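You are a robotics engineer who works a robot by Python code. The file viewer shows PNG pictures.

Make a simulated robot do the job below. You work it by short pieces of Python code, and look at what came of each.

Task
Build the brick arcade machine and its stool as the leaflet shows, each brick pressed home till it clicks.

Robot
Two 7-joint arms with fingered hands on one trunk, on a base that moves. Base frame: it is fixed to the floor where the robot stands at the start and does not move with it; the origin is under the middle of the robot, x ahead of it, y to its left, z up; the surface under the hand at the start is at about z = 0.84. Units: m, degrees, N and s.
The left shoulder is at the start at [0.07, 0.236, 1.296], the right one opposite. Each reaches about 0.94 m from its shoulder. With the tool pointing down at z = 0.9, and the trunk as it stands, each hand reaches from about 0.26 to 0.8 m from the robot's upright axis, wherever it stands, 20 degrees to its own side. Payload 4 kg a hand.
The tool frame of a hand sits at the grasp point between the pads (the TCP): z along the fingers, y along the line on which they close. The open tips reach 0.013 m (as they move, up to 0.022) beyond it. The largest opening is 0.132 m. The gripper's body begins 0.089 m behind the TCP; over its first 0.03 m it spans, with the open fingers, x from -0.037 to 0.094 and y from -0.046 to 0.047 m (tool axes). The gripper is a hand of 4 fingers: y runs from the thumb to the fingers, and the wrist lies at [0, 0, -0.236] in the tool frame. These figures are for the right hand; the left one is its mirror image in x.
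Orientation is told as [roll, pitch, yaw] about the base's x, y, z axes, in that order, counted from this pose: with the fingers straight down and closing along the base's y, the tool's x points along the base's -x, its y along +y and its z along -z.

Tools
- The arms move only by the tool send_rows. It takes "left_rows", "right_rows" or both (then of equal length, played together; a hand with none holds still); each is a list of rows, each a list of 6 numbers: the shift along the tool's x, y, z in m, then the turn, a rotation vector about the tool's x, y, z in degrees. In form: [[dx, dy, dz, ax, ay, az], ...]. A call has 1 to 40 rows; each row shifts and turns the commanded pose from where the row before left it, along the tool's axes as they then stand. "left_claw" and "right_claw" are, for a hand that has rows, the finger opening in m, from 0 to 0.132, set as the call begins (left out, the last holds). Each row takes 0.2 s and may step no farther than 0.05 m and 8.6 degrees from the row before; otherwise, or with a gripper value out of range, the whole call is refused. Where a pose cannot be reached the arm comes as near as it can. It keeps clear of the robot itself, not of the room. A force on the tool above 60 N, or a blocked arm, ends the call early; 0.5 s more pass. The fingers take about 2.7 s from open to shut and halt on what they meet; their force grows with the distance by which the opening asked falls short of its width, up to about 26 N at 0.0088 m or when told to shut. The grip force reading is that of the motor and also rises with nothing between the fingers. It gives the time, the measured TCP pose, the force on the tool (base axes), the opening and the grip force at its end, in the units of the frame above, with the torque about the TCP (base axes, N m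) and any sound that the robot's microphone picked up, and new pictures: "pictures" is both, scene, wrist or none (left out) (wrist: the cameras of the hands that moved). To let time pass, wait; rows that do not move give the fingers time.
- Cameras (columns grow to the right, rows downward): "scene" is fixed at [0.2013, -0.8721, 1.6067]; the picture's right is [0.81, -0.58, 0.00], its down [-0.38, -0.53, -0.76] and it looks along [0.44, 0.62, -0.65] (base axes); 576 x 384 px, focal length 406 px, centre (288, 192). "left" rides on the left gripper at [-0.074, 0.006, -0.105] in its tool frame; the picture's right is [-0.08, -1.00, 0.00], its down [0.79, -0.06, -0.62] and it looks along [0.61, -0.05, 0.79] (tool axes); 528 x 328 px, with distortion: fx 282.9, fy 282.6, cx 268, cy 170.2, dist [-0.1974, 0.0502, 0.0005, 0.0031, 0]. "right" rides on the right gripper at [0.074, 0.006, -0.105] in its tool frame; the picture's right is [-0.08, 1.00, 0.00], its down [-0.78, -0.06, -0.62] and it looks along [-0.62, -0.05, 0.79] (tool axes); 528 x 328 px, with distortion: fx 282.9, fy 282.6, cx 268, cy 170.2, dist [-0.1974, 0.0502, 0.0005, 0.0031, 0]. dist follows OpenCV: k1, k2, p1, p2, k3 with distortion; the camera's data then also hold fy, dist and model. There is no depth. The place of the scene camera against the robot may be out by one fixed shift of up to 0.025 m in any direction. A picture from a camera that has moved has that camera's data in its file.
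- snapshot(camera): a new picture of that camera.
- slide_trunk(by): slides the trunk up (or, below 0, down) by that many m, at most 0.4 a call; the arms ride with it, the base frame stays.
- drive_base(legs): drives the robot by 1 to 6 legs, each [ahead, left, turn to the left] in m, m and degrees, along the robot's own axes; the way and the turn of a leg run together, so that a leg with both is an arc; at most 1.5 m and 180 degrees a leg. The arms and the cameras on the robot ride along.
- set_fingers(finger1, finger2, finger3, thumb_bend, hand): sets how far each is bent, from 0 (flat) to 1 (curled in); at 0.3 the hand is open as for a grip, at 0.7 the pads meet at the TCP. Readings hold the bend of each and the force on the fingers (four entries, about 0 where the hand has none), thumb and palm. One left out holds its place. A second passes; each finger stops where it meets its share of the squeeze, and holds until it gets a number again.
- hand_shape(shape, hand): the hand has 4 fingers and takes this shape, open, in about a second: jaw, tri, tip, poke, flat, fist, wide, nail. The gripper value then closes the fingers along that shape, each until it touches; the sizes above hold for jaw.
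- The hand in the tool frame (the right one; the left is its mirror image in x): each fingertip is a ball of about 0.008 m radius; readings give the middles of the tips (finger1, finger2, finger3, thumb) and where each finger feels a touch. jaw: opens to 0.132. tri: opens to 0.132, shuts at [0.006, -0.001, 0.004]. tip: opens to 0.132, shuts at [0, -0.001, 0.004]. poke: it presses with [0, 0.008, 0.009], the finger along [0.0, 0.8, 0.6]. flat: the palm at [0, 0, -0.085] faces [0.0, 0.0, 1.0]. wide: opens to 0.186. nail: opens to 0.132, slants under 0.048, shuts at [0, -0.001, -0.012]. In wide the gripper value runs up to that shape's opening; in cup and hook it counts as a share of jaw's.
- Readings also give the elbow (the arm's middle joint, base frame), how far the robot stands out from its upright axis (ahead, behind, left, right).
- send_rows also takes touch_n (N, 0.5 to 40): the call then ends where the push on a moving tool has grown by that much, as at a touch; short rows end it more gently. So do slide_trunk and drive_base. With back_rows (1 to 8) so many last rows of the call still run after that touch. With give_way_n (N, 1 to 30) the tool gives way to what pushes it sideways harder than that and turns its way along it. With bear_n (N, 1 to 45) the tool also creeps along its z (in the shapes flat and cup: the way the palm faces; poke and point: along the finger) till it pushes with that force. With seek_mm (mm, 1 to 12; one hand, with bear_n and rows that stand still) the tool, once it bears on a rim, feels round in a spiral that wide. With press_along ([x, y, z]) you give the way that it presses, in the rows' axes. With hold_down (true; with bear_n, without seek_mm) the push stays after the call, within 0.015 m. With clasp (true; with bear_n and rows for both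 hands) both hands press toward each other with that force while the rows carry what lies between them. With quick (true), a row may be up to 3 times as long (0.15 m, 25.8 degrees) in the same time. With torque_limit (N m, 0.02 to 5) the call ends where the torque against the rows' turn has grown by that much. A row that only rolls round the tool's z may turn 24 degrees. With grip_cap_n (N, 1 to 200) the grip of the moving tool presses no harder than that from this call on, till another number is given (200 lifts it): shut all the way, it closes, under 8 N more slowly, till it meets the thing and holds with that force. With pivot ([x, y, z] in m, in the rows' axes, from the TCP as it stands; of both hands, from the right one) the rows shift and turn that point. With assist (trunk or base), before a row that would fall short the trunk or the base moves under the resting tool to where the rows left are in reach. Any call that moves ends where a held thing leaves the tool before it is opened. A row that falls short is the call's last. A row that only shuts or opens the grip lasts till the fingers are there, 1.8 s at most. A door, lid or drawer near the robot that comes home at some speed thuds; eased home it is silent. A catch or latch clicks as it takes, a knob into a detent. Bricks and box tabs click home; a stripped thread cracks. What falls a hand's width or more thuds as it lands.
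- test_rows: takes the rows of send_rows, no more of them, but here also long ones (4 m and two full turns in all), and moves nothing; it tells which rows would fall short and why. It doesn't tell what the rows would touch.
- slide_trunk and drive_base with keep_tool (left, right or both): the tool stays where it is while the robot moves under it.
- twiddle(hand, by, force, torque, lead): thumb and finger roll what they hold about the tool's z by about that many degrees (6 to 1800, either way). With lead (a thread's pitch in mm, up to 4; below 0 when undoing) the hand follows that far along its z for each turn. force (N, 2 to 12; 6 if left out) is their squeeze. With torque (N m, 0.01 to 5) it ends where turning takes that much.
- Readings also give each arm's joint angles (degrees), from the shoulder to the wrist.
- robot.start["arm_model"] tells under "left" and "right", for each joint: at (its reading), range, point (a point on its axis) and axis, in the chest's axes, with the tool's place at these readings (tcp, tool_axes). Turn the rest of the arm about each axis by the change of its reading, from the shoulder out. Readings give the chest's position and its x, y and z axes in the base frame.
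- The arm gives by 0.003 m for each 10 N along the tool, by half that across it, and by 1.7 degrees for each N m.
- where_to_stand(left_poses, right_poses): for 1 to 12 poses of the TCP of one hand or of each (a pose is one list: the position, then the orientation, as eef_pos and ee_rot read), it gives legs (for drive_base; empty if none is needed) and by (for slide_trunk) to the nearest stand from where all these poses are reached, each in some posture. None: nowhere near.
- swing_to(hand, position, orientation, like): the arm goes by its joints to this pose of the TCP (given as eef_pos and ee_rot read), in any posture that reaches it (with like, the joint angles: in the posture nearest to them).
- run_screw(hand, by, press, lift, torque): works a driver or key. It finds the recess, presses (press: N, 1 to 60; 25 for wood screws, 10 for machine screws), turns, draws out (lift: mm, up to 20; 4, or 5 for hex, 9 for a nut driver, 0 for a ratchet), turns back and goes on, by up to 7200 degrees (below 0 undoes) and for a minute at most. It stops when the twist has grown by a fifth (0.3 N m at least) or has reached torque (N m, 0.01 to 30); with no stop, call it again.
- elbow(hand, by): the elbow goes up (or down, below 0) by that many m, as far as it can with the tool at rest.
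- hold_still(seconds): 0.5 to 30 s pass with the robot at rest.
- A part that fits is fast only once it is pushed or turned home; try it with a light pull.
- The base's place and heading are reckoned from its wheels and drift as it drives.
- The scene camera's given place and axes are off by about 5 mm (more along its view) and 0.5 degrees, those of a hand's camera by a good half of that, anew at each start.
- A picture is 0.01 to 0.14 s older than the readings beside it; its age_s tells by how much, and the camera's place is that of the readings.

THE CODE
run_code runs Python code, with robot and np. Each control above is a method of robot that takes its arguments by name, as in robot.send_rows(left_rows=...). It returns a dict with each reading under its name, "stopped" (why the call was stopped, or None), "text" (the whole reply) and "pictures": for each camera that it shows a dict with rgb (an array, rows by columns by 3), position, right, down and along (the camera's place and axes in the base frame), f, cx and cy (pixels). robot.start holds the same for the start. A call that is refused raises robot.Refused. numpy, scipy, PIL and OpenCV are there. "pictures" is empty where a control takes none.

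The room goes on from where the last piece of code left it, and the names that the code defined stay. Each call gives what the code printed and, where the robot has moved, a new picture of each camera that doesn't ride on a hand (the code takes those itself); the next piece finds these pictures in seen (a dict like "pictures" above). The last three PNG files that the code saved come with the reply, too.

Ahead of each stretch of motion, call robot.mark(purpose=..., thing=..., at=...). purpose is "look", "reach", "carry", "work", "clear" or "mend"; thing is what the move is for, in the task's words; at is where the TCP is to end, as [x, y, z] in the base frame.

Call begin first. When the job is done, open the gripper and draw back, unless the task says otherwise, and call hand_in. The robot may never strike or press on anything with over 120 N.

Request:
begin()

```text
The code runs in /workdir/runs/start0.
time: 0.0
left_eef_pos: [0.5194, 0.2081, 1.1]
left_ee_rot: [0.0, 0.0, 0.0]
left_ft_force: [-0.1, 0.5, -0.3]
left_torque: [0.02, 0.01, 0.01]
left_gripper_width: 0.1318
left_grip_force: 0.1
left_shape: jaw
left_bend: [0.3, 0.3, 0.3, 0.3]
left_finger forces: [0.0, 0.0, 0.1, 0.0, 0.0, 0.0]
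left_fingertips: [[-0.0228, 0.0742, 0.0049], [-0.0003, 0.0746, 0.0047], [0.0229, 0.0739, 0.0047], [-0.0004, -0.075, 0.0035]]
left_joint angles: [119.3, 38.2, -109.4, 104.6, -83.7, 21.6, -116.3]
left_elbow: [0.3301, 0.4272, 1.4283]
right_eef_pos: [0.4564, -0.167, 1.1512]
right_ee_rot: [-0.1, 0.1, -0.1]
right_ft_force: [0.3, -0.6, 0.8]
right_torque: [0.03, -0.01, 0.0]
right_gripper_width: 0.1319
right_grip_force: 0.1
right_shape: jaw
right_bend: [0.3, 0.3, 0.3, 0.3]
right_finger forces: [0.0, 0.0, 0.0, 0.0, 0.1, 0.0]
right_fingertips: [[0.0231, 0.0746, 0.0049], [0.0002, 0.074, 0.0048], [-0.0231, 0.0743, 0.0056], [-0.0004, -0.0751, 0.0046]]
right_joint angles: [127.5, 37.0, -105.7, 116.7, -83.7, 29.6, 77.3]
right_elbow: [0.3113, -0.4192, 1.4659]
trunk travel left (down, up): [-0.775, 0.165]
robot x, y, heading: [0.004, 0.0014, 0.0]
stands out: [0.62, 0.288, 0.504, 0.493]
chest position: [0.0051, -0.0009, 1.2949]
chest axes: [[1.0, 0.0, -0.0036], [0.0, 1.0, -0.0001], [0.0036, 0.0001, 1.0]]
at 0 s; pictures: scene
```

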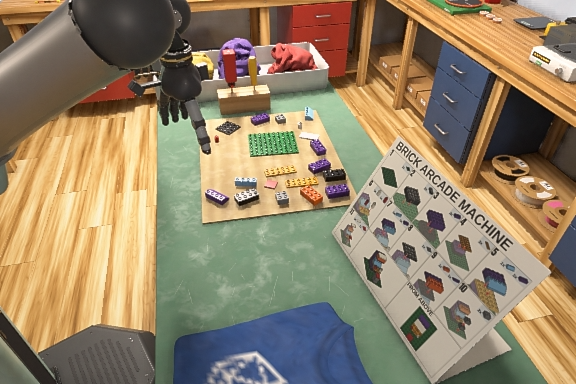

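```python
import os, json
from PIL import Image
print(robot.start.keys())
print(robot.start['text'] if 'text' in robot.start else '')
print(robot.start['arm_model'])
for c in ['scene','left','right']:
    r=robot.snapshot(camera=c)
    p=r['pictures'][c]
    print({k:v for k,v in p.items() if k!='rgb'})
    Image.fromarray(p['rgb']).resize((p['rgb'].shape[1]*2,p['rgb'].shape[0]*2),Image.LANCZOS).save(f'{c}0.png')
print(os.getcwd(), os.listdir('.'))
```

```text
dict_keys(['stopped', 'text', 'time', 'left_eef_pos', 'left_ee_rot', 'left_ft_force', 'left_torque', 'left_gripper_width', 'left_grip_force', 'left_shape', 'left_bend', 'left_finger forces', 'left_fingertips', 'left_joint angles', 'left_elbow', 'right_eef_pos', 'right_ee_rot', 'right_ft_force', 'right_torque', 'right_gripper_width', 'right_grip_force', 'right_shape', 'right_bend', 'right_finger forces', 'right_fingertips', 'right_joint angles', 'right_elbow', 'trunk travel left (down, up)', 'robot x, y, heading', 'stands out', 'chest position', 'chest axes', 'pictures', 'arm_model'])
time: 0.0
left_eef_pos: [0.5194, 0.2081, 1.1]
left_ee_rot: [0.0, 0.0, 0.0]
left_ft_force: [-0.1, 0.5, -0.3]
left_torque: [0.02, 0.01, 0.01]
left_gripper_width: 0.1318
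left_grip_force: 0.1
left_shape: jaw
left_bend: [0.3, 0.3, 0.3, 0.3]
left_finger forces: [0.0, 0.0, 0.1, 0.0, 0.0, 0.0]
left_fingertips: [[-0.0228, 0.0742, 0.0049], [-0.0003, 0.0746, 0.0047], [0.0229, 0.0739, 0.0047], [-0.0004, -0.075, 0.0035]]
left_joint angles: [119.3, 38.2, -109.4, 104.6, -83.7, 21.6, -116.3]
left_elbow: [0.3301, 0.4272, 1.4283]
right_eef_pos: [0.4564, -0.167, 1.1512]
right_ee_rot: [-0.1, 0.1, -0.1]
right_ft_force: [0.3, -0.6, 0.8]
right_torque: [0.03, -0.01, 0.0]
right_gripper_width: 0.1319
right_grip_force: 0.1
right_shape: jaw
right_bend: [0.3, 0.3, 0.3, 0.3]
right_finger forces: [0.0, 0.0, 0.0, 0.0, 0.1, 0.0]
right_fingertips: [[0.0231, 0.0746, 0.0049], [0.0002, 0.074, 0.0048], [-0.0231, 0.0743, 0.0056], [-0.0004, -0.0751, 0.0046]]
right_joint angles: [127.5, 37.0, -105.7, 116.7, -83.7, 29.6, 77.3]
right_elbow: [0.3113, -0.4192, 1.4659]
trunk travel left (down, up): [-0.775, 0.165]
robot x, y, heading: [0.004, 0.0014, 0.0]
stands out: [0.62, 0.288, 0.504, 0.493]
chest position: [0.0051, -0.0009, 1.2949]
chest axes: [[1.0, 0.0, -0.0036], [0.0, 1.0, -0.0001], [0.0036, 0.0001, 1.0]]
{'left': {'at': [119.27, 38.21, -109.37, 104.56, -83.73, 21.63, -116.31], 'range': [[-66.0, 170.0], [-23.0, 147.0], [-147.0, 147.0], [2.0, 144.0], [-84.0, 84.0], [-115.0, 115.0], [-172.0, 172.0]], 'point': [[0.0654, 0.1621, 0.0005], [0.0654, 0.2353, 0.0005], [0.1367, 0.2998, 0.0408], [0.3241, 0.4269, 0.1348], [0.484, 0.1953, 0.1188], [0.5104, 0.2082, 0.046], [0.5107, 0.2082, -0.009]], 'axis': [[0.0, -1.0, -0.0001], [-0.492, -0.0001, 0.8706], [-0.6841, -0.6185, -0.3867], [0.2855, 0.2608, -0.9222], [-0.8308, -0.4124, -0.3738], [-0.4437, 0.8962, -0.0024], [-0.006, -0.0003, 1.0]], 'slides': [False, False, False, False, False, False, False], 'tcp': [0.5118, 0.2082, -0.1903], 'tool_axes':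 [[-1.0, -0.0005, -0.006], [-0.0005, 1.0, 0.0003], [0.006, 0.0003, -1.0]]}, 'right': {'at': [127.51, 36.99, -105.67, 116.7, -83.69, 29.64, 77.26], 'range': [[-66.0, 170.0], [-23.0, 147.0], [-147.0, 147.0], [2.0, 144.0], [-84.0, 84.0], [-115.0, 115.0], [-172.0, 172.0]], 'point': [[0.0654, -0.1624, 0.0005], [0.0654, -0.2357, 0.0005], [0.1312, -0.2984, 0.0514], [0.3044, -0.4205, 0.1746], [0.4074, -0.1583, 0.1641], [0.4457, -0.1669, 0.0961], [0.446, -0.1669, 0.0411]], 'axis': [[0.0, -1.0, -0.0001], [0.6118, 0.0001, -0.791], [0.6319, -0.6017, 0.4886], [-0.4606, 0.2156, 0.8611], [0.8446, -0.192, 0.4998], [0.2207, 0.9753, 0.0016], [0.0062, 0.0002, -1.0]], 'slides': [False, False, False, False, False, False, False], 'tcp': [0.4472, -0.1668, -0.1402], 'tool_axes': [[-1.0, 0.0002, -0.0062], [0.0002, 1.0, 0.0002], [0.0062, 0.0002, -1.0]]}}
{'position': array([ 0.2013, -0.8721,  1.6067]), 'right': array([ 0.8115, -0.5843,  0.    ]), 'down': array([-0.3803, -0.5282, -0.7592]), 'along': array([ 0.4436,  0.6161, -0.6509]), 'f': 406.1, 'cx': 288.0, 'cy': 192.0, 'age_s': 0.082}
{'position': array([0.5928, 0.2139, 1.2071]), 'right': array([ 0.0772, -0.9971,  0.0011]), 'down': array([-0.7837, -0.06  ,  0.6181]), 'along': array([-0.6163, -0.0486, -0.786 ]), 'f': 282.9, 'cx': 268.0, 'cy': 170.2, 'fy': 282.6, 'dist': array([-0.1974,  0.0502,  0.0005,  0.0031,  0.    ]), 'model': 'radial', 'age_s': 0.044}
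{'position': array([ 0.3801, -0.1609,  1.2562]), 'right': array([7.82e-02, 9.97e-01, 9.00e-04]), 'down': array([ 0.7858, -0.0621,  0.6153]), 'along': array([ 0.6135, -0.0473, -0.7883]), 'f': 282.9, 'cx': 268.0, 'cy': 170.2, 'fy': 282.6, 'dist': array([-0.1974,  0.0502,  0.0005,  0.0031,  0.    ]), 'model': 'radial', 'age_s': 0.025}
/workdir/runs/start0 ['now.json', '.link', 'left0.png', '.new', '.mark', '.shown', 'right0.png', 'scene0.png', 'printed.txt', 'pics']
at 0 s; pictures: scene0.png, left0.png, right0.png
```

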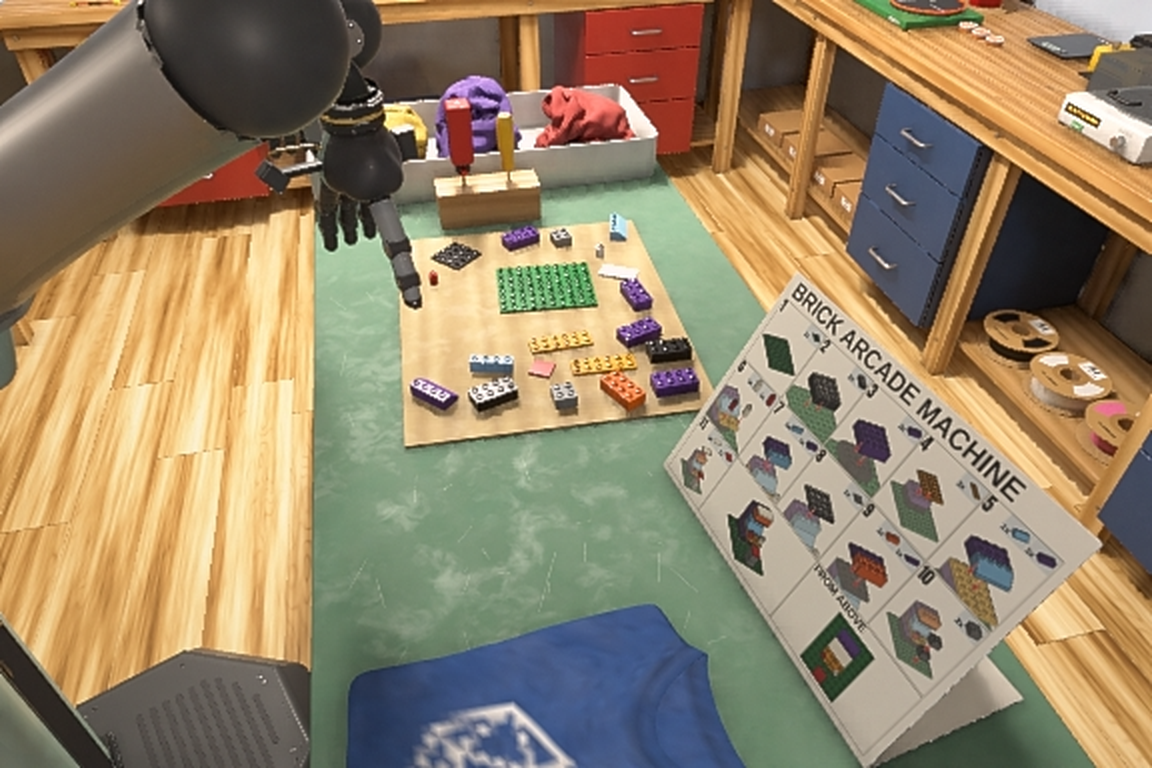

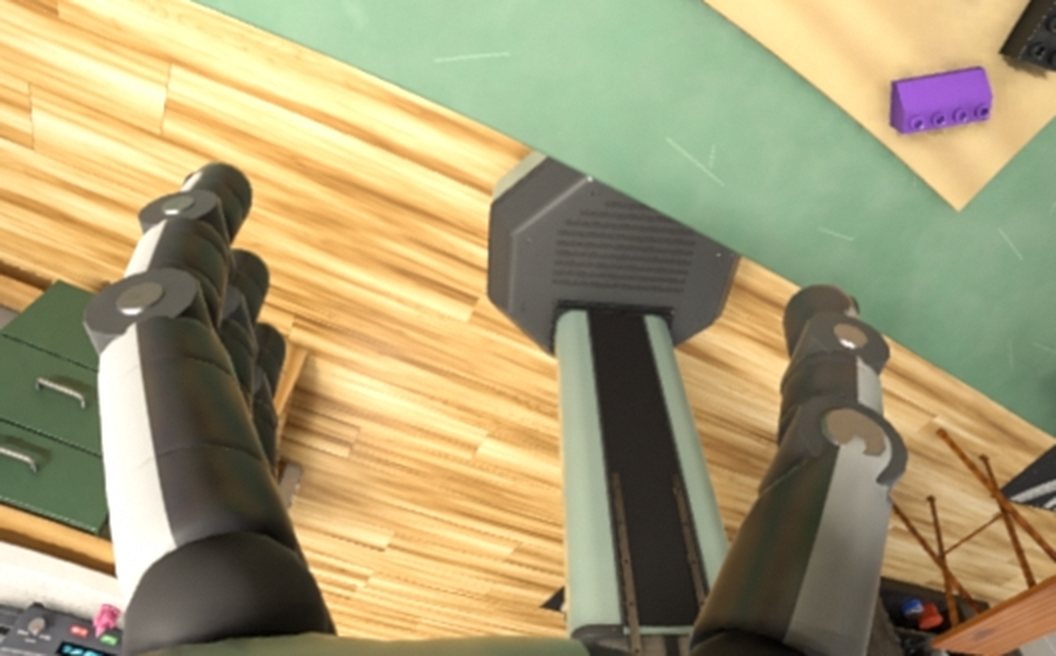

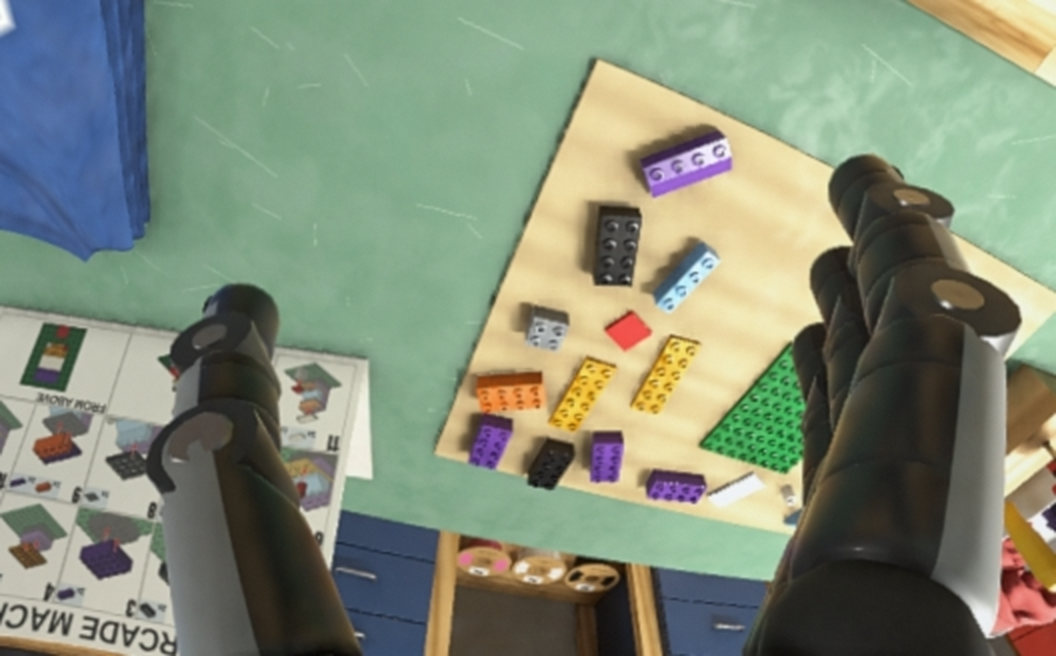

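```python
import cv2
from scipy.spatial.transform import Rotation as Rot
def snap(c,n=1):
    ims=[];p=None
    for i in range(n):
        p=robot.snapshot(camera=c)['pictures'][c]; ims.append(p['rgb'].astype(np.float32))
    p=dict(p); p['rgb']=np.clip(np.mean(ims,0)+.5,0,255).astype(np.uint8); p['f32']=np.mean(ims,0)
    return p
def Kd(p):
    K=np.array([[p['f'],0,p['cx']],[0,p.get('fy',p['f']),p['cy']],[0,0,1.]])
    d=np.array(p.get('dist',np.zeros(5)),float)
    return K,d
def camR(p):
    R=np.array([p['right'],p['down'],p['along']],float)
    u,s,vt=np.linalg.svd(R); return u@vt
def ray(p,uv):
    K,d=Kd(p); uv=np.array(uv,float).reshape(-1,1,2)
    n=cv2.undistortPointsIter(uv,K,d,None,None,(3,50,1e-9)).reshape(-1,2)
    v=np.c_[n,np.ones(len(n))]@camR(p)
    return v/np.linalg.norm(v,axis=1,keepdims=True)
def onz(p,uv,z):
    v=ray(p,uv); o=np.array(p['position'])
    return o+v*((z-o[2])/v[:,2])[:,None]
def proj(p,X):
    K,d=Kd(p); X=np.array(X,float).reshape(-1,3)
    Xc=(X-np.array(p['position']))@camR(p).T
    x=Xc[:,0]/Xc[:,2]; y=Xc[:,1]/Xc[:,2]; r2=x*x+y*y
    k=1+d[0]*r2+d[1]*r2*r2
    xd=x*k+2*d[2]*x*y+d[3]*(r2+2*x*x); yd=y*k+d[2]*(r2+2*y*y)+2*d[3]*x*y
    return np.c_[K[0,0]*xd+K[0,2],K[1,1]*yd+K[1,2]]
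def crop(p,box,s,name):
    im=Image.fromarray(p['rgb']).crop(box); im=im.resize((int(im.width*s),int(im.height*s)),Image.LANCZOS); im.save(name)
def tri(ps,uvs):
    A=np.zeros((3,3));b=np.zeros(3)
    for p,uv in zip(ps,uvs):
        v=ray(p,uv)[0]; M=np.eye(3)-np.outer(v,v); A+=M; b+=M@np.array(p['position'])
    X=np.linalg.solve(A,b)
    return X,[np.round(proj(p,X)[0]-np.array(uv),1) for p,uv in zip(ps,uvs)]
S0=snap('scene',12); R0=snap('right',8); L0=snap('left',4)
crop(S0,(325,125,565,384),4.5,'a.png')
crop(S0,(190,95,365,230),7,'b.png')
crop(R0,(200,10,440,280),4,'c.png')
print(onz(S0,[[202,223],[351,204],[315,110],[200,120]],0.84))
print(onz(S0,[[333,233],[433,383]],0.84))
print(onz(R0,[[299,29],[218,228],[184,179]],0.84))
```

```text
[[ 0.46382923 -0.11547141  0.84      ]
 [ 0.83699453 -0.29153794  0.84      ]
 [ 1.08629314  0.18170136  0.84      ]
 [ 0.6990566   0.36995261  0.84      ]]
[[ 0.72309495 -0.34725797  0.84      ]
 [ 0.62307997 -0.75112638  0.84      ]]
[[ 0.45775729 -0.12355166  0.84      ]
 [ 0.86058436 -0.31177041  0.84      ]
 [ 0.7127872  -0.35118492  0.84      ]]
at 0 s; pictures: a.png, b.png, c.png
```

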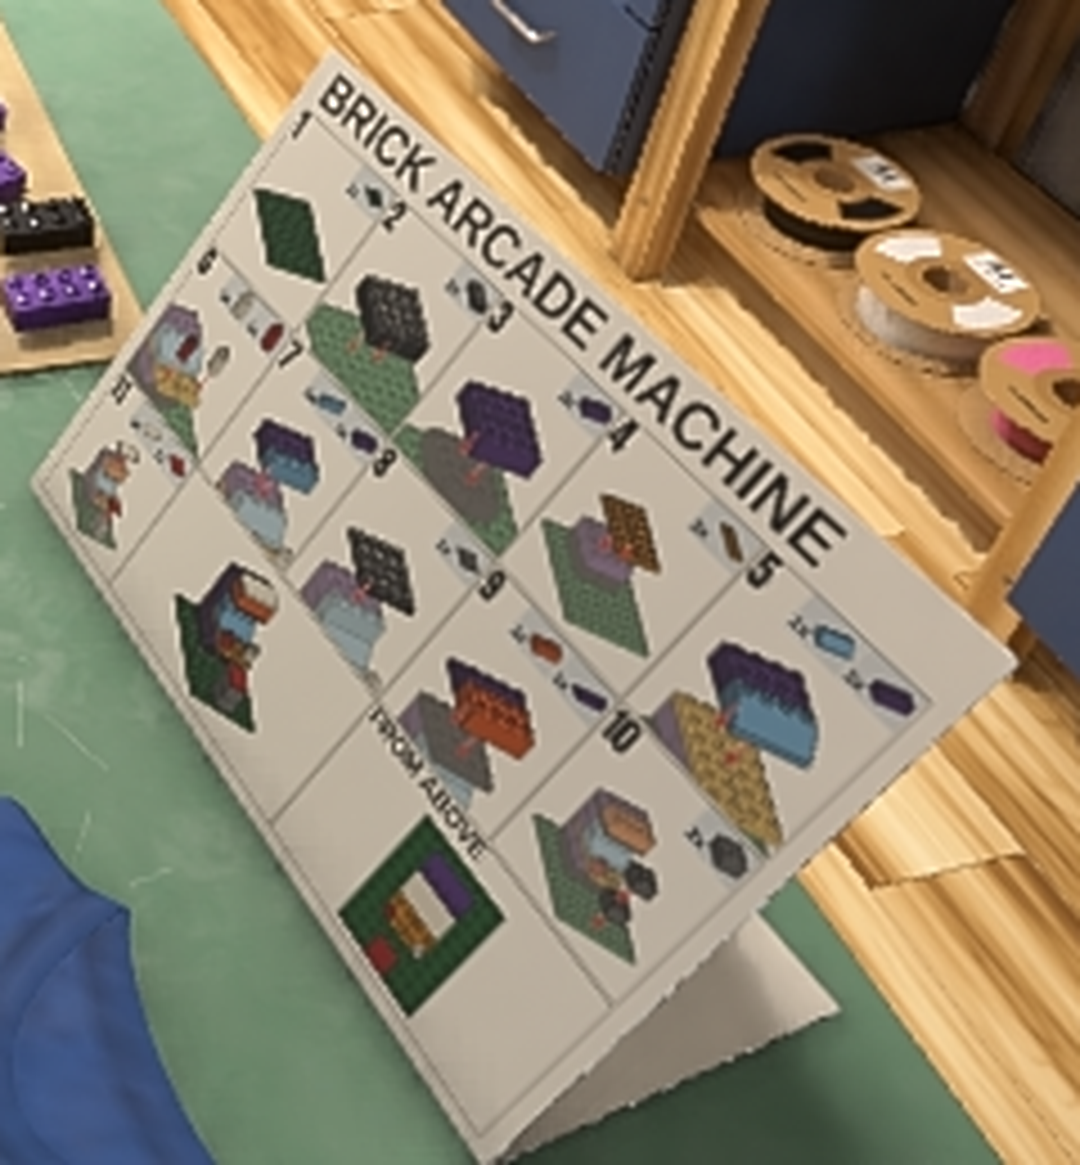

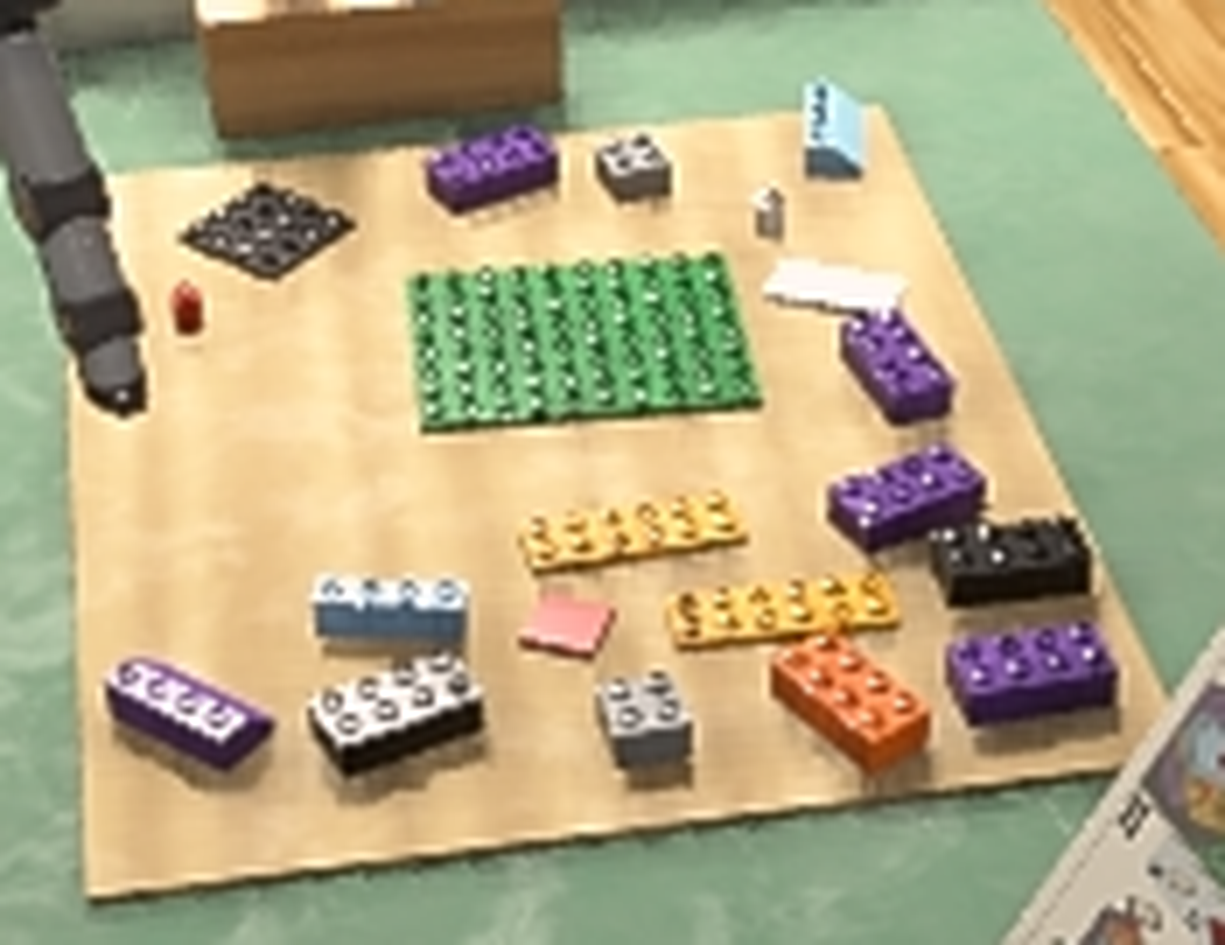

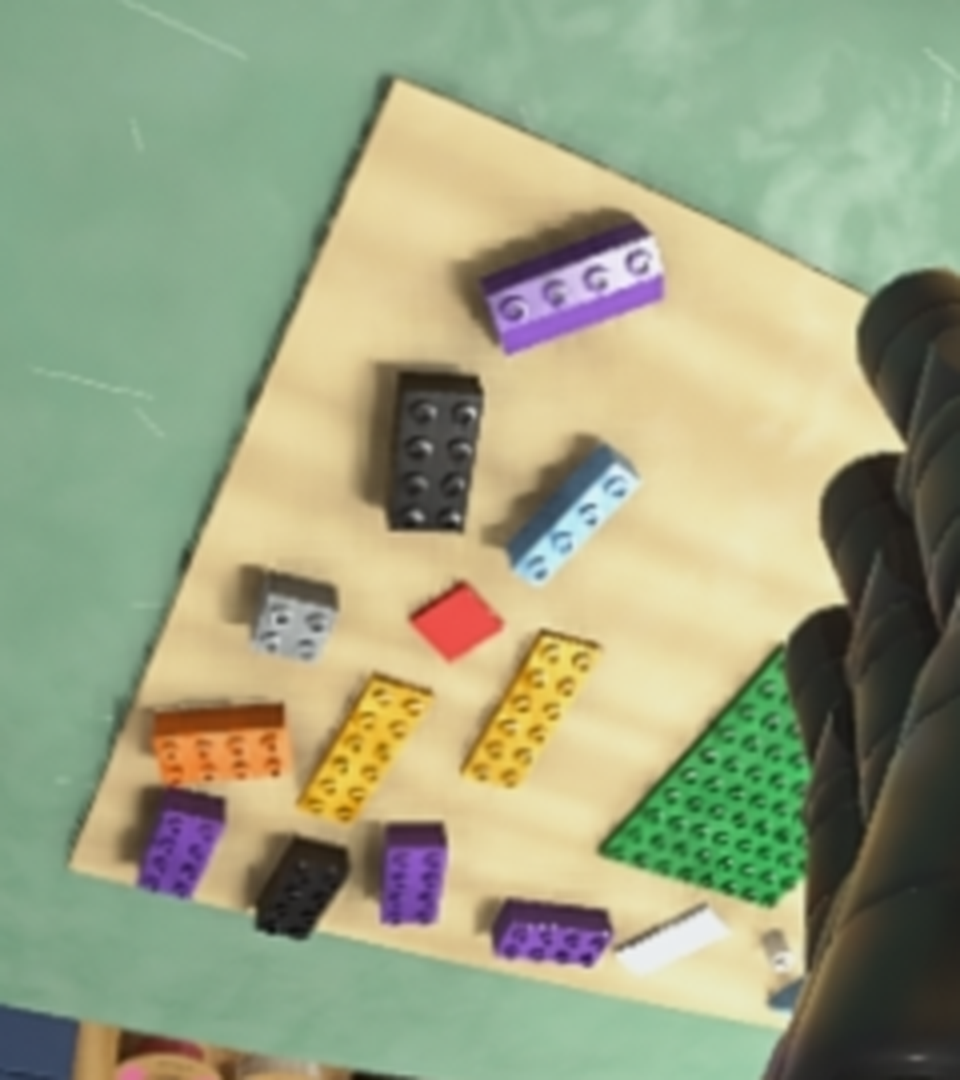

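```python
def ortho(p,cx,cy,w,h,z,res=0.0005,yaw=0):
    # picture up = +x', right = -y'
    nx,ny=int(w/res),int(h/res)
    u,v=np.meshgrid(np.arange(nx),np.arange(ny))
    a=-(v-(ny-1)/2)*res; b=-(u-(nx-1)/2)*res
    c,s=np.cos(np.radians(yaw)),np.sin(np.radians(yaw))
    X=np.stack([cx+c*a-s*b,cy+s*a+c*b,np.full(a.shape,z)],-1).reshape(-1,3)
    uv=proj(p,X).reshape(ny,nx,2).astype(np.float32)
    return cv2.remap(p['rgb'],uv[...,0],uv[...,1],cv2.INTER_CUBIC)
src=np.float32([[325+331/4.5,125+52/4.5],[325+1018/4.5,125+660/4.5],[325+483/4.5,125+1170/4.5],[325+30/4.5,125+485/4.5]])-0.5
H=cv2.getPerspectiveTransform(src,np.float32([[0,0],[1500,0],[1500,1100],[0,1100]]))
im=cv2.warpPerspective(S0['rgb'],H,(1500,1100),flags=cv2.INTER_LANCZOS4)
Image.fromarray(im).save('a.png')
Image.fromarray(ortho(S0,0.77,0.04,0.75,0.7,0.85,0.0006)).save('b.png')
Image.fromarray(ortho(R0,0.77,0.04,0.75,0.7,0.85,0.0006)).save('c.png')
for a,b in [((202.3,223),(298.5,29)),((250.2,156.5),(None))]:
    if b: print(tri([S0,R0],[a,b]))
print(tri([S0,R0],[(190+760/7-.5,95+405/7-.5),(200+601/4-.5,10+853/4-.5)]))
print(tri([S0,R0],[(190+568/7-.5,95+622/7-.5),(200+457/4-.5,10+621/4-.5)]))
print(tri([S0,R0],[(333,233),(184,179)]))
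print(tri([S0,L0,R0],[(202.3,223),(479,105),(298.5,29)]))
```

```text
(array([ 0.45848952, -0.12550529,  0.84971501]), [array([-0.9,  0.4]), array([-0.2,  1.9])])
(array([ 0.85505397, -0.01887888,  0.85211313]), [array([-0.1,  0.4]), array([0.2, 0.5])])
(array([ 0.69086317, -0.1022502 ,  0.85509927]), [array([-0.7,  1. ]), array([0.3, 2. ])])
(array([ 0.71638286, -0.35094326,  0.84231095]), [array([-1. ,  1.3]), array([0.3, 2.2])])
(array([ 0.45982069, -0.1227086 ,  0.84431771]), [array([-0.7,  1. ]), array([0.9, 0.5]), array([1.4, 2. ])])
at 0 s; pictures: a.png, b.png, c.png
```

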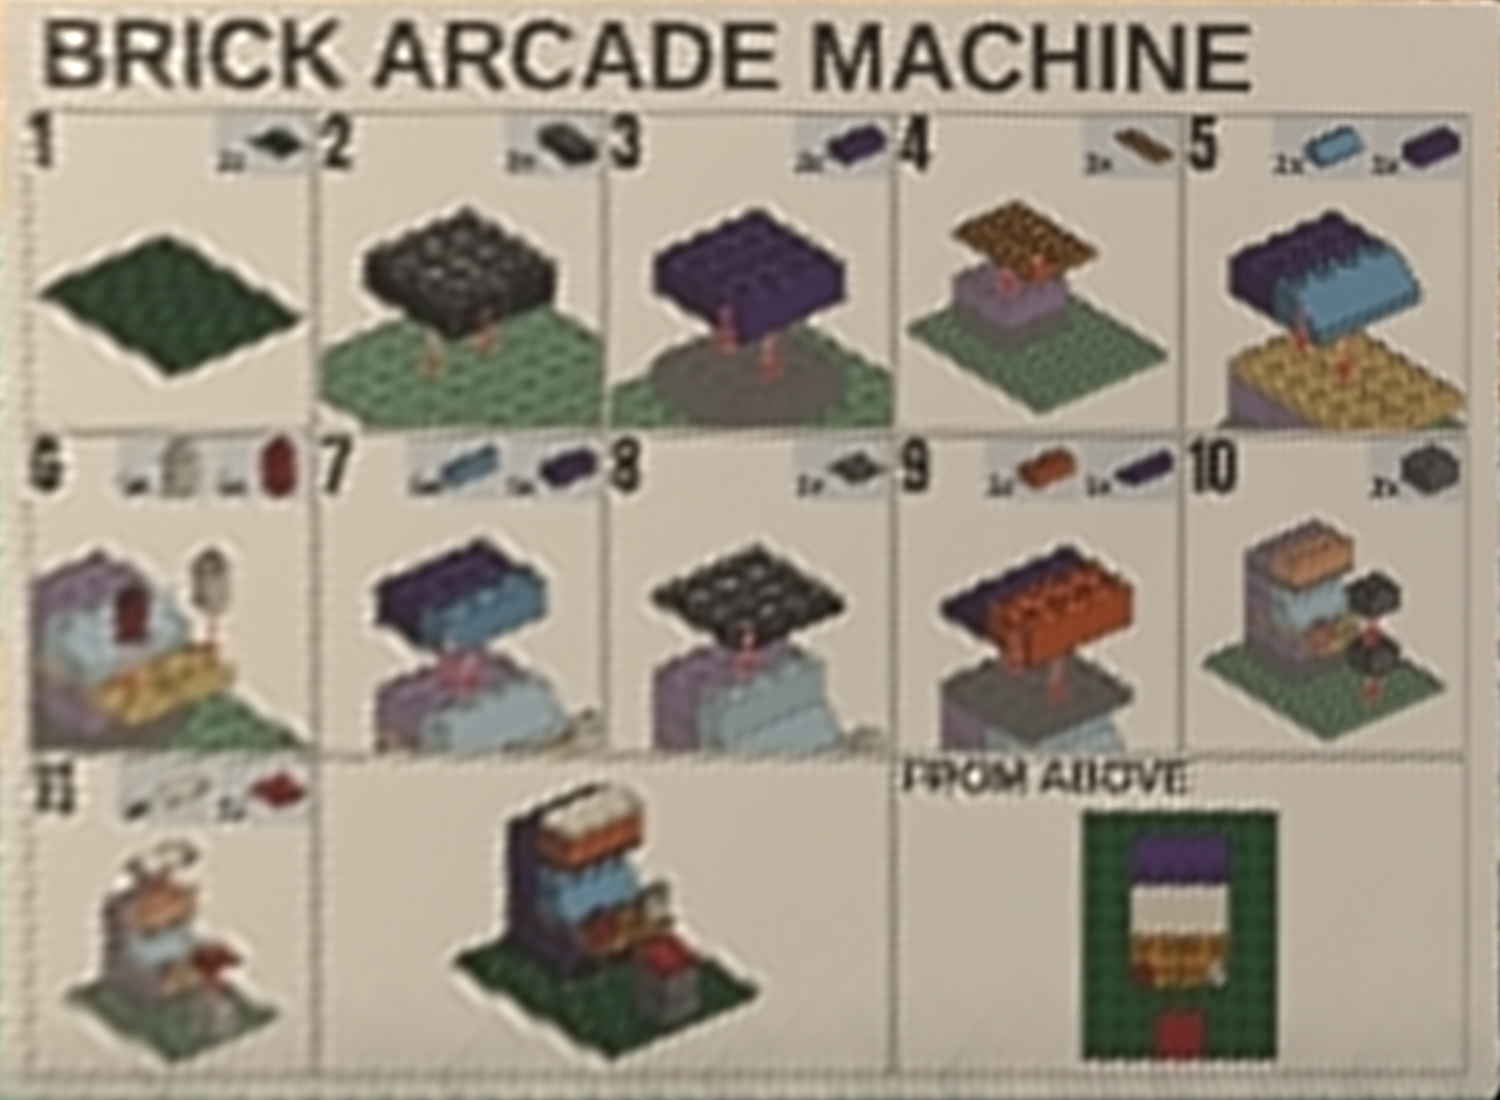

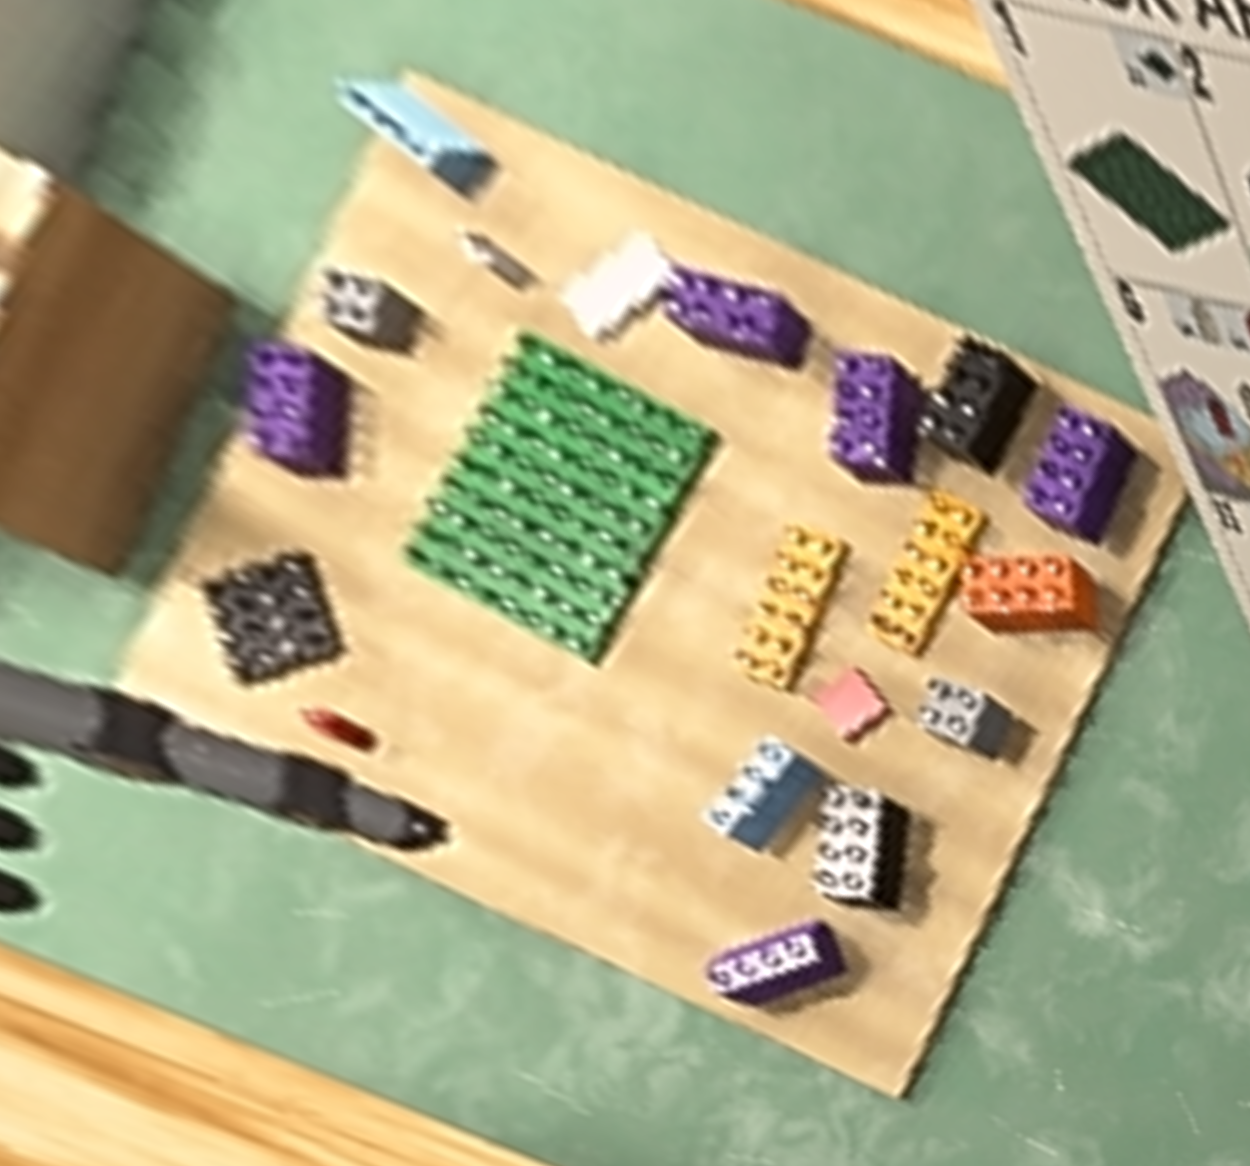

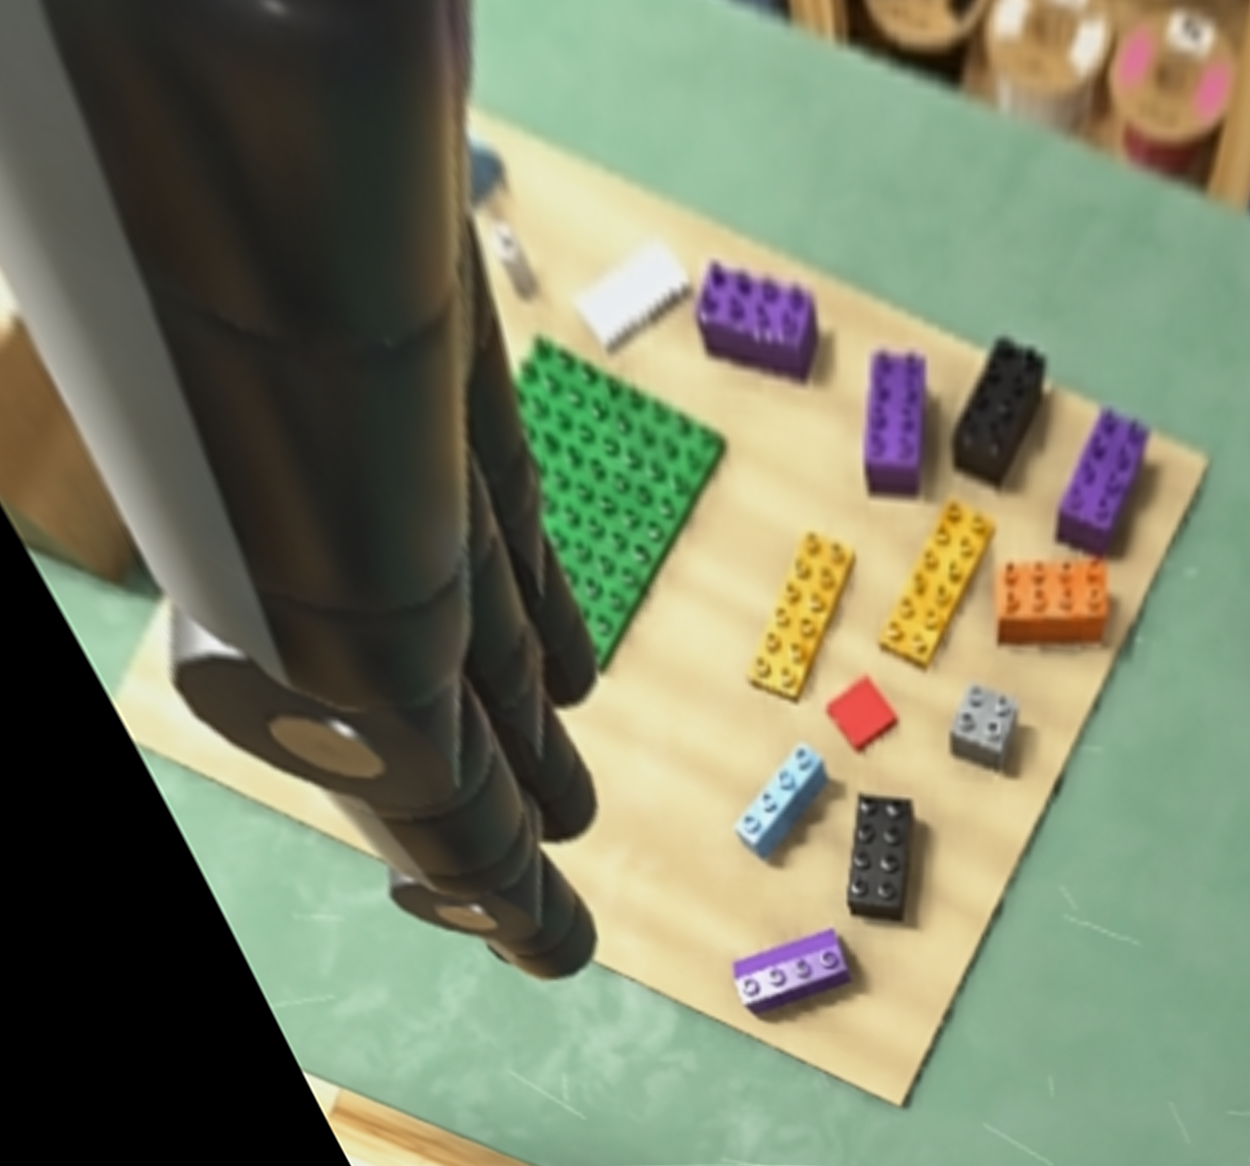

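```python
from PIL import ImageDraw
# table edge
E=onz(S0,[[156.5,120],[156,300]],0.845); print('edge',E)
d=E[0]-E[1]; ang=np.degrees(np.arctan2(-d[0],d[1])); print('yaw',ang)
E2=onz(L0,[[98,0],[528,213]],0.84); d=E2[0]-E2[1]; print(E2,np.degrees(np.arctan2(-d[0],d[1])))
TY=-22.5
n_=np.array([np.cos(np.radians(TY)),np.sin(np.radians(TY))]); t_=np.array([-n_[1],n_[0]])
def nt(X): X=np.array(X).reshape(-1,3); return np.round(np.c_[X[:,:2]@n_,X[:,:2]@t_,X[:,2]],3)
def xy(n,t): return n*n_+t*t_
print(nt(E),nt(E2))
crop(S0,(0,290,170,384),6,'a.png'); crop(L0,(230,60,390,328),4,'b.png')
im=Image.fromarray(ortho(S0,*xy(0.69,0.32),0.7,0.55,0.85,0.0005,yaw=TY)); im.save('c.png')
# screwdrivers (assumed upright)
for foot,top in [((231.5,90),(228,50)),((254,88),(252,57))]:
    for zf in [0.91,0.93]:
        F=onz(S0,[foot],zf)[0]; v=ray(S0,[top])[0]; o=S0['position']; s=np.linalg.norm(F[:2]-o[:2])/np.linalg.norm(v[:2]); print(nt(F),(o+v*s)[2])
print('block',nt(onz(S0,[[221,113],[270,109]],0.843)))
print('bin',nt(onz(S0,[[200,100],[327,88]],0.843)))
```

```text
edge [[ 0.56755872  0.45419466  0.845     ]
 [ 0.27157598 -0.27762929  0.845     ]]
yaw -22.020637986632106
[[ 0.55901014  0.4251012   0.84      ]
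 [ 0.2263226  -0.40939394  0.84      ]] -21.735649042450166
[[ 0.351  0.637  0.845]
 [ 0.357 -0.153  0.845]] [[ 0.354  0.607  0.84 ]
 [ 0.366 -0.292  0.84 ]]
[[0.635 0.679 0.91 ]] 1.0610327799354429
[[0.632 0.639 0.93 ]] 1.0766971181029343
[[0.719 0.676 0.91 ]] 1.0294566854199627
[[0.714 0.636 0.93 ]] 1.0460274709684065
block [[0.584 0.637 0.843]
 [0.768 0.625 0.843]]
bin [[0.515 0.758 0.843]
 [1.031 0.742 0.843]]
at 0 s; pictures: a.png, b.png, c.png
```

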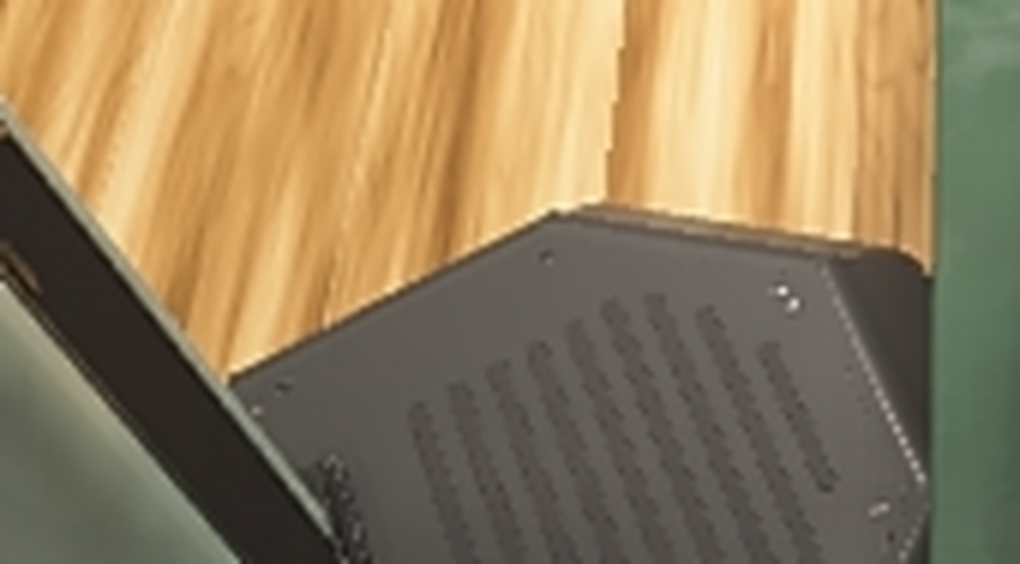

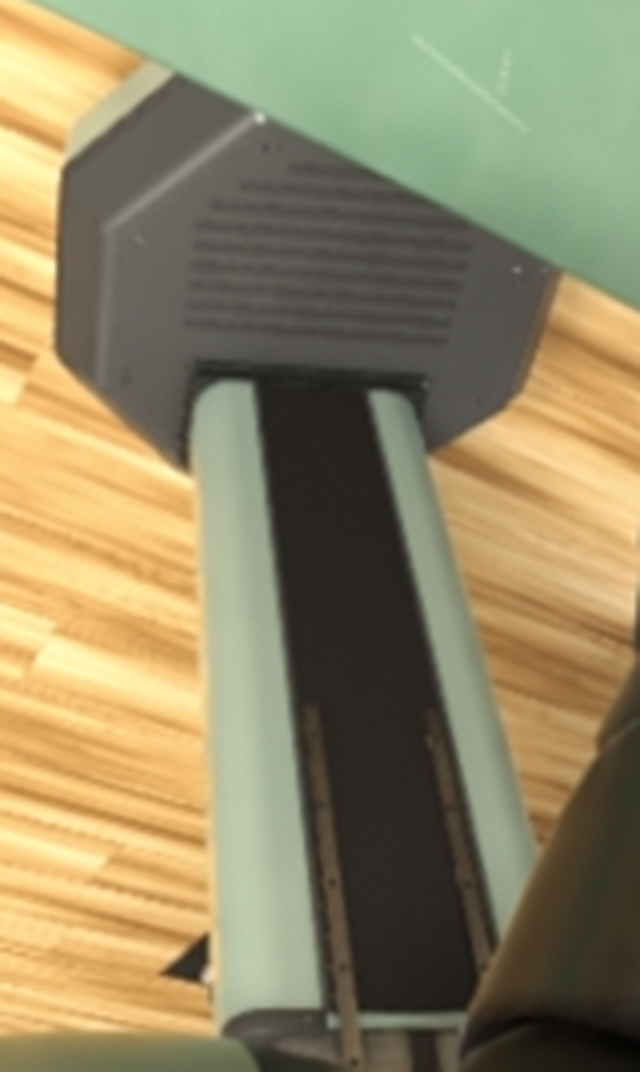

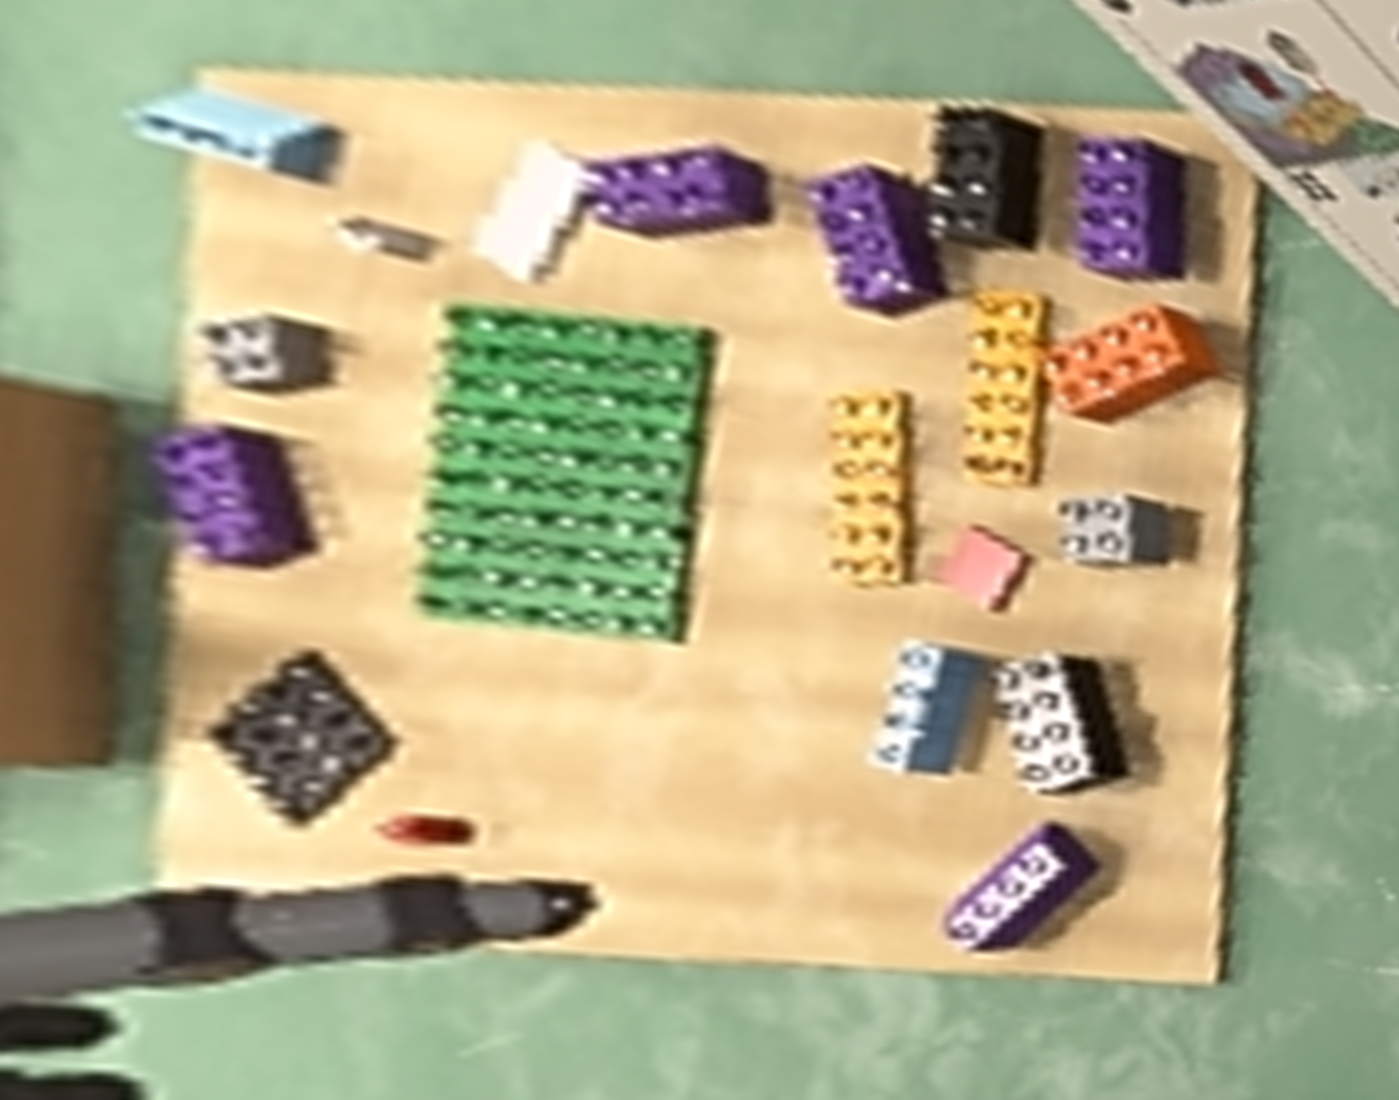

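```python
TY=-22.0
n_=np.array([np.cos(np.radians(TY)),np.sin(np.radians(TY))]); t_=np.array([-n_[1],n_[0]])
print(tri([S0,L0],[(547/6-.5,290+257/6-.5),(230+138/4-.5,60+240/4-.5)]))
print(tri([S0,L0],[(283/6-.5,290+387/6-.5),(230+127/4-.5,60+378/4-.5)]))
print(tri([S0,L0],[(790/6-.5,290+298/6-.5),(230+264/4-.5,60+147/4-.5)]))
for z in [0.2,0.25,0.3]: print(z,onz(L0,[[230+255/4,60+380/4],[230+370/4,60+390/4]],z))
# rough part poses: (n,t,yaw of long axis rel. to table)
def o2nt(u,v): 
    P=np.array(xy(0.69,0.32))
    c,s=np.cos(np.radians(-22.5)),np.sin(np.radians(-22.5))
    n0=np.array([c,s]); t0=np.array([-s,c])
    return (0.69+(549.5-v)*0.0005)*n0+(0.32+(699.5-u)*0.0005)*t0
def pose(P,z,yaw): return [float(P[0]),float(P[1]),z,0,0,yaw]
R_=[pose(o2nt(1000,180),0.86,-22),pose(o2nt(1140,210),0.86,68),pose(o2nt(1020,890),0.86,20),pose(o2nt(570,420),0.86,-27),pose(o2nt(570,420),0.86,63),pose(o2nt(570,420),1.05,63),pose(o2nt(690,190),0.86,63)]
L_=[pose(o2nt(250,135),0.86,150),pose(o2nt(450,830),0.86,160),pose(o2nt(570,420),0.86,153),pose(o2nt(570,420),0.86,63)]
r=robot.where_to_stand(left_poses=L_,right_poses=R_); print(r['text'] if 'text' in r else r)
r=robot.where_to_stand(right_poses=R_); print(r['text'] if 'text' in r else r)
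r=robot.where_to_stand(right_poses=R_+[pose(o2nt(250,135),0.86,60),pose(o2nt(450,830),0.86,0)]); print(r['text'] if 'text' in r else r)
print([m for m in dir(robot) if not m.startswith('_')])
```

```text
(array([0.08232136, 0.19042935, 0.25087219]), [array([1.1, 0.1]), array([-0.5,  0.8])])
(array([-0.06712371,  0.18941545,  0.2614004 ]), [array([0., 0.]), array([-0.,  0.])])
(array([0.18963425, 0.08179419, 0.24899047]), [array([-0.2, -0. ]), array([ 0.1, -0.1])])
0.2 [[-0.10422541  0.04643617  0.2       ]
 [-0.10744788 -0.08199012  0.2       ]]
0.25 [[-0.06961984  0.05475033  0.25      ]
 [-0.07268232 -0.06729992  0.25      ]]
0.3 [[-0.03501427  0.06306449  0.3       ]
 [-0.03791676 -0.05260971  0.3       ]]
legs: None
by: None
legs: [[0.3, 0.0, 0.0], [0.0, 0.0, 15.0]]
by: 0.0
legs: [[0.225, 0.225, 0.0], [0.0, 0.0, 60.0]]
by: 0.0
['Refused', 'start']
at 0 s; pictures: scene
```

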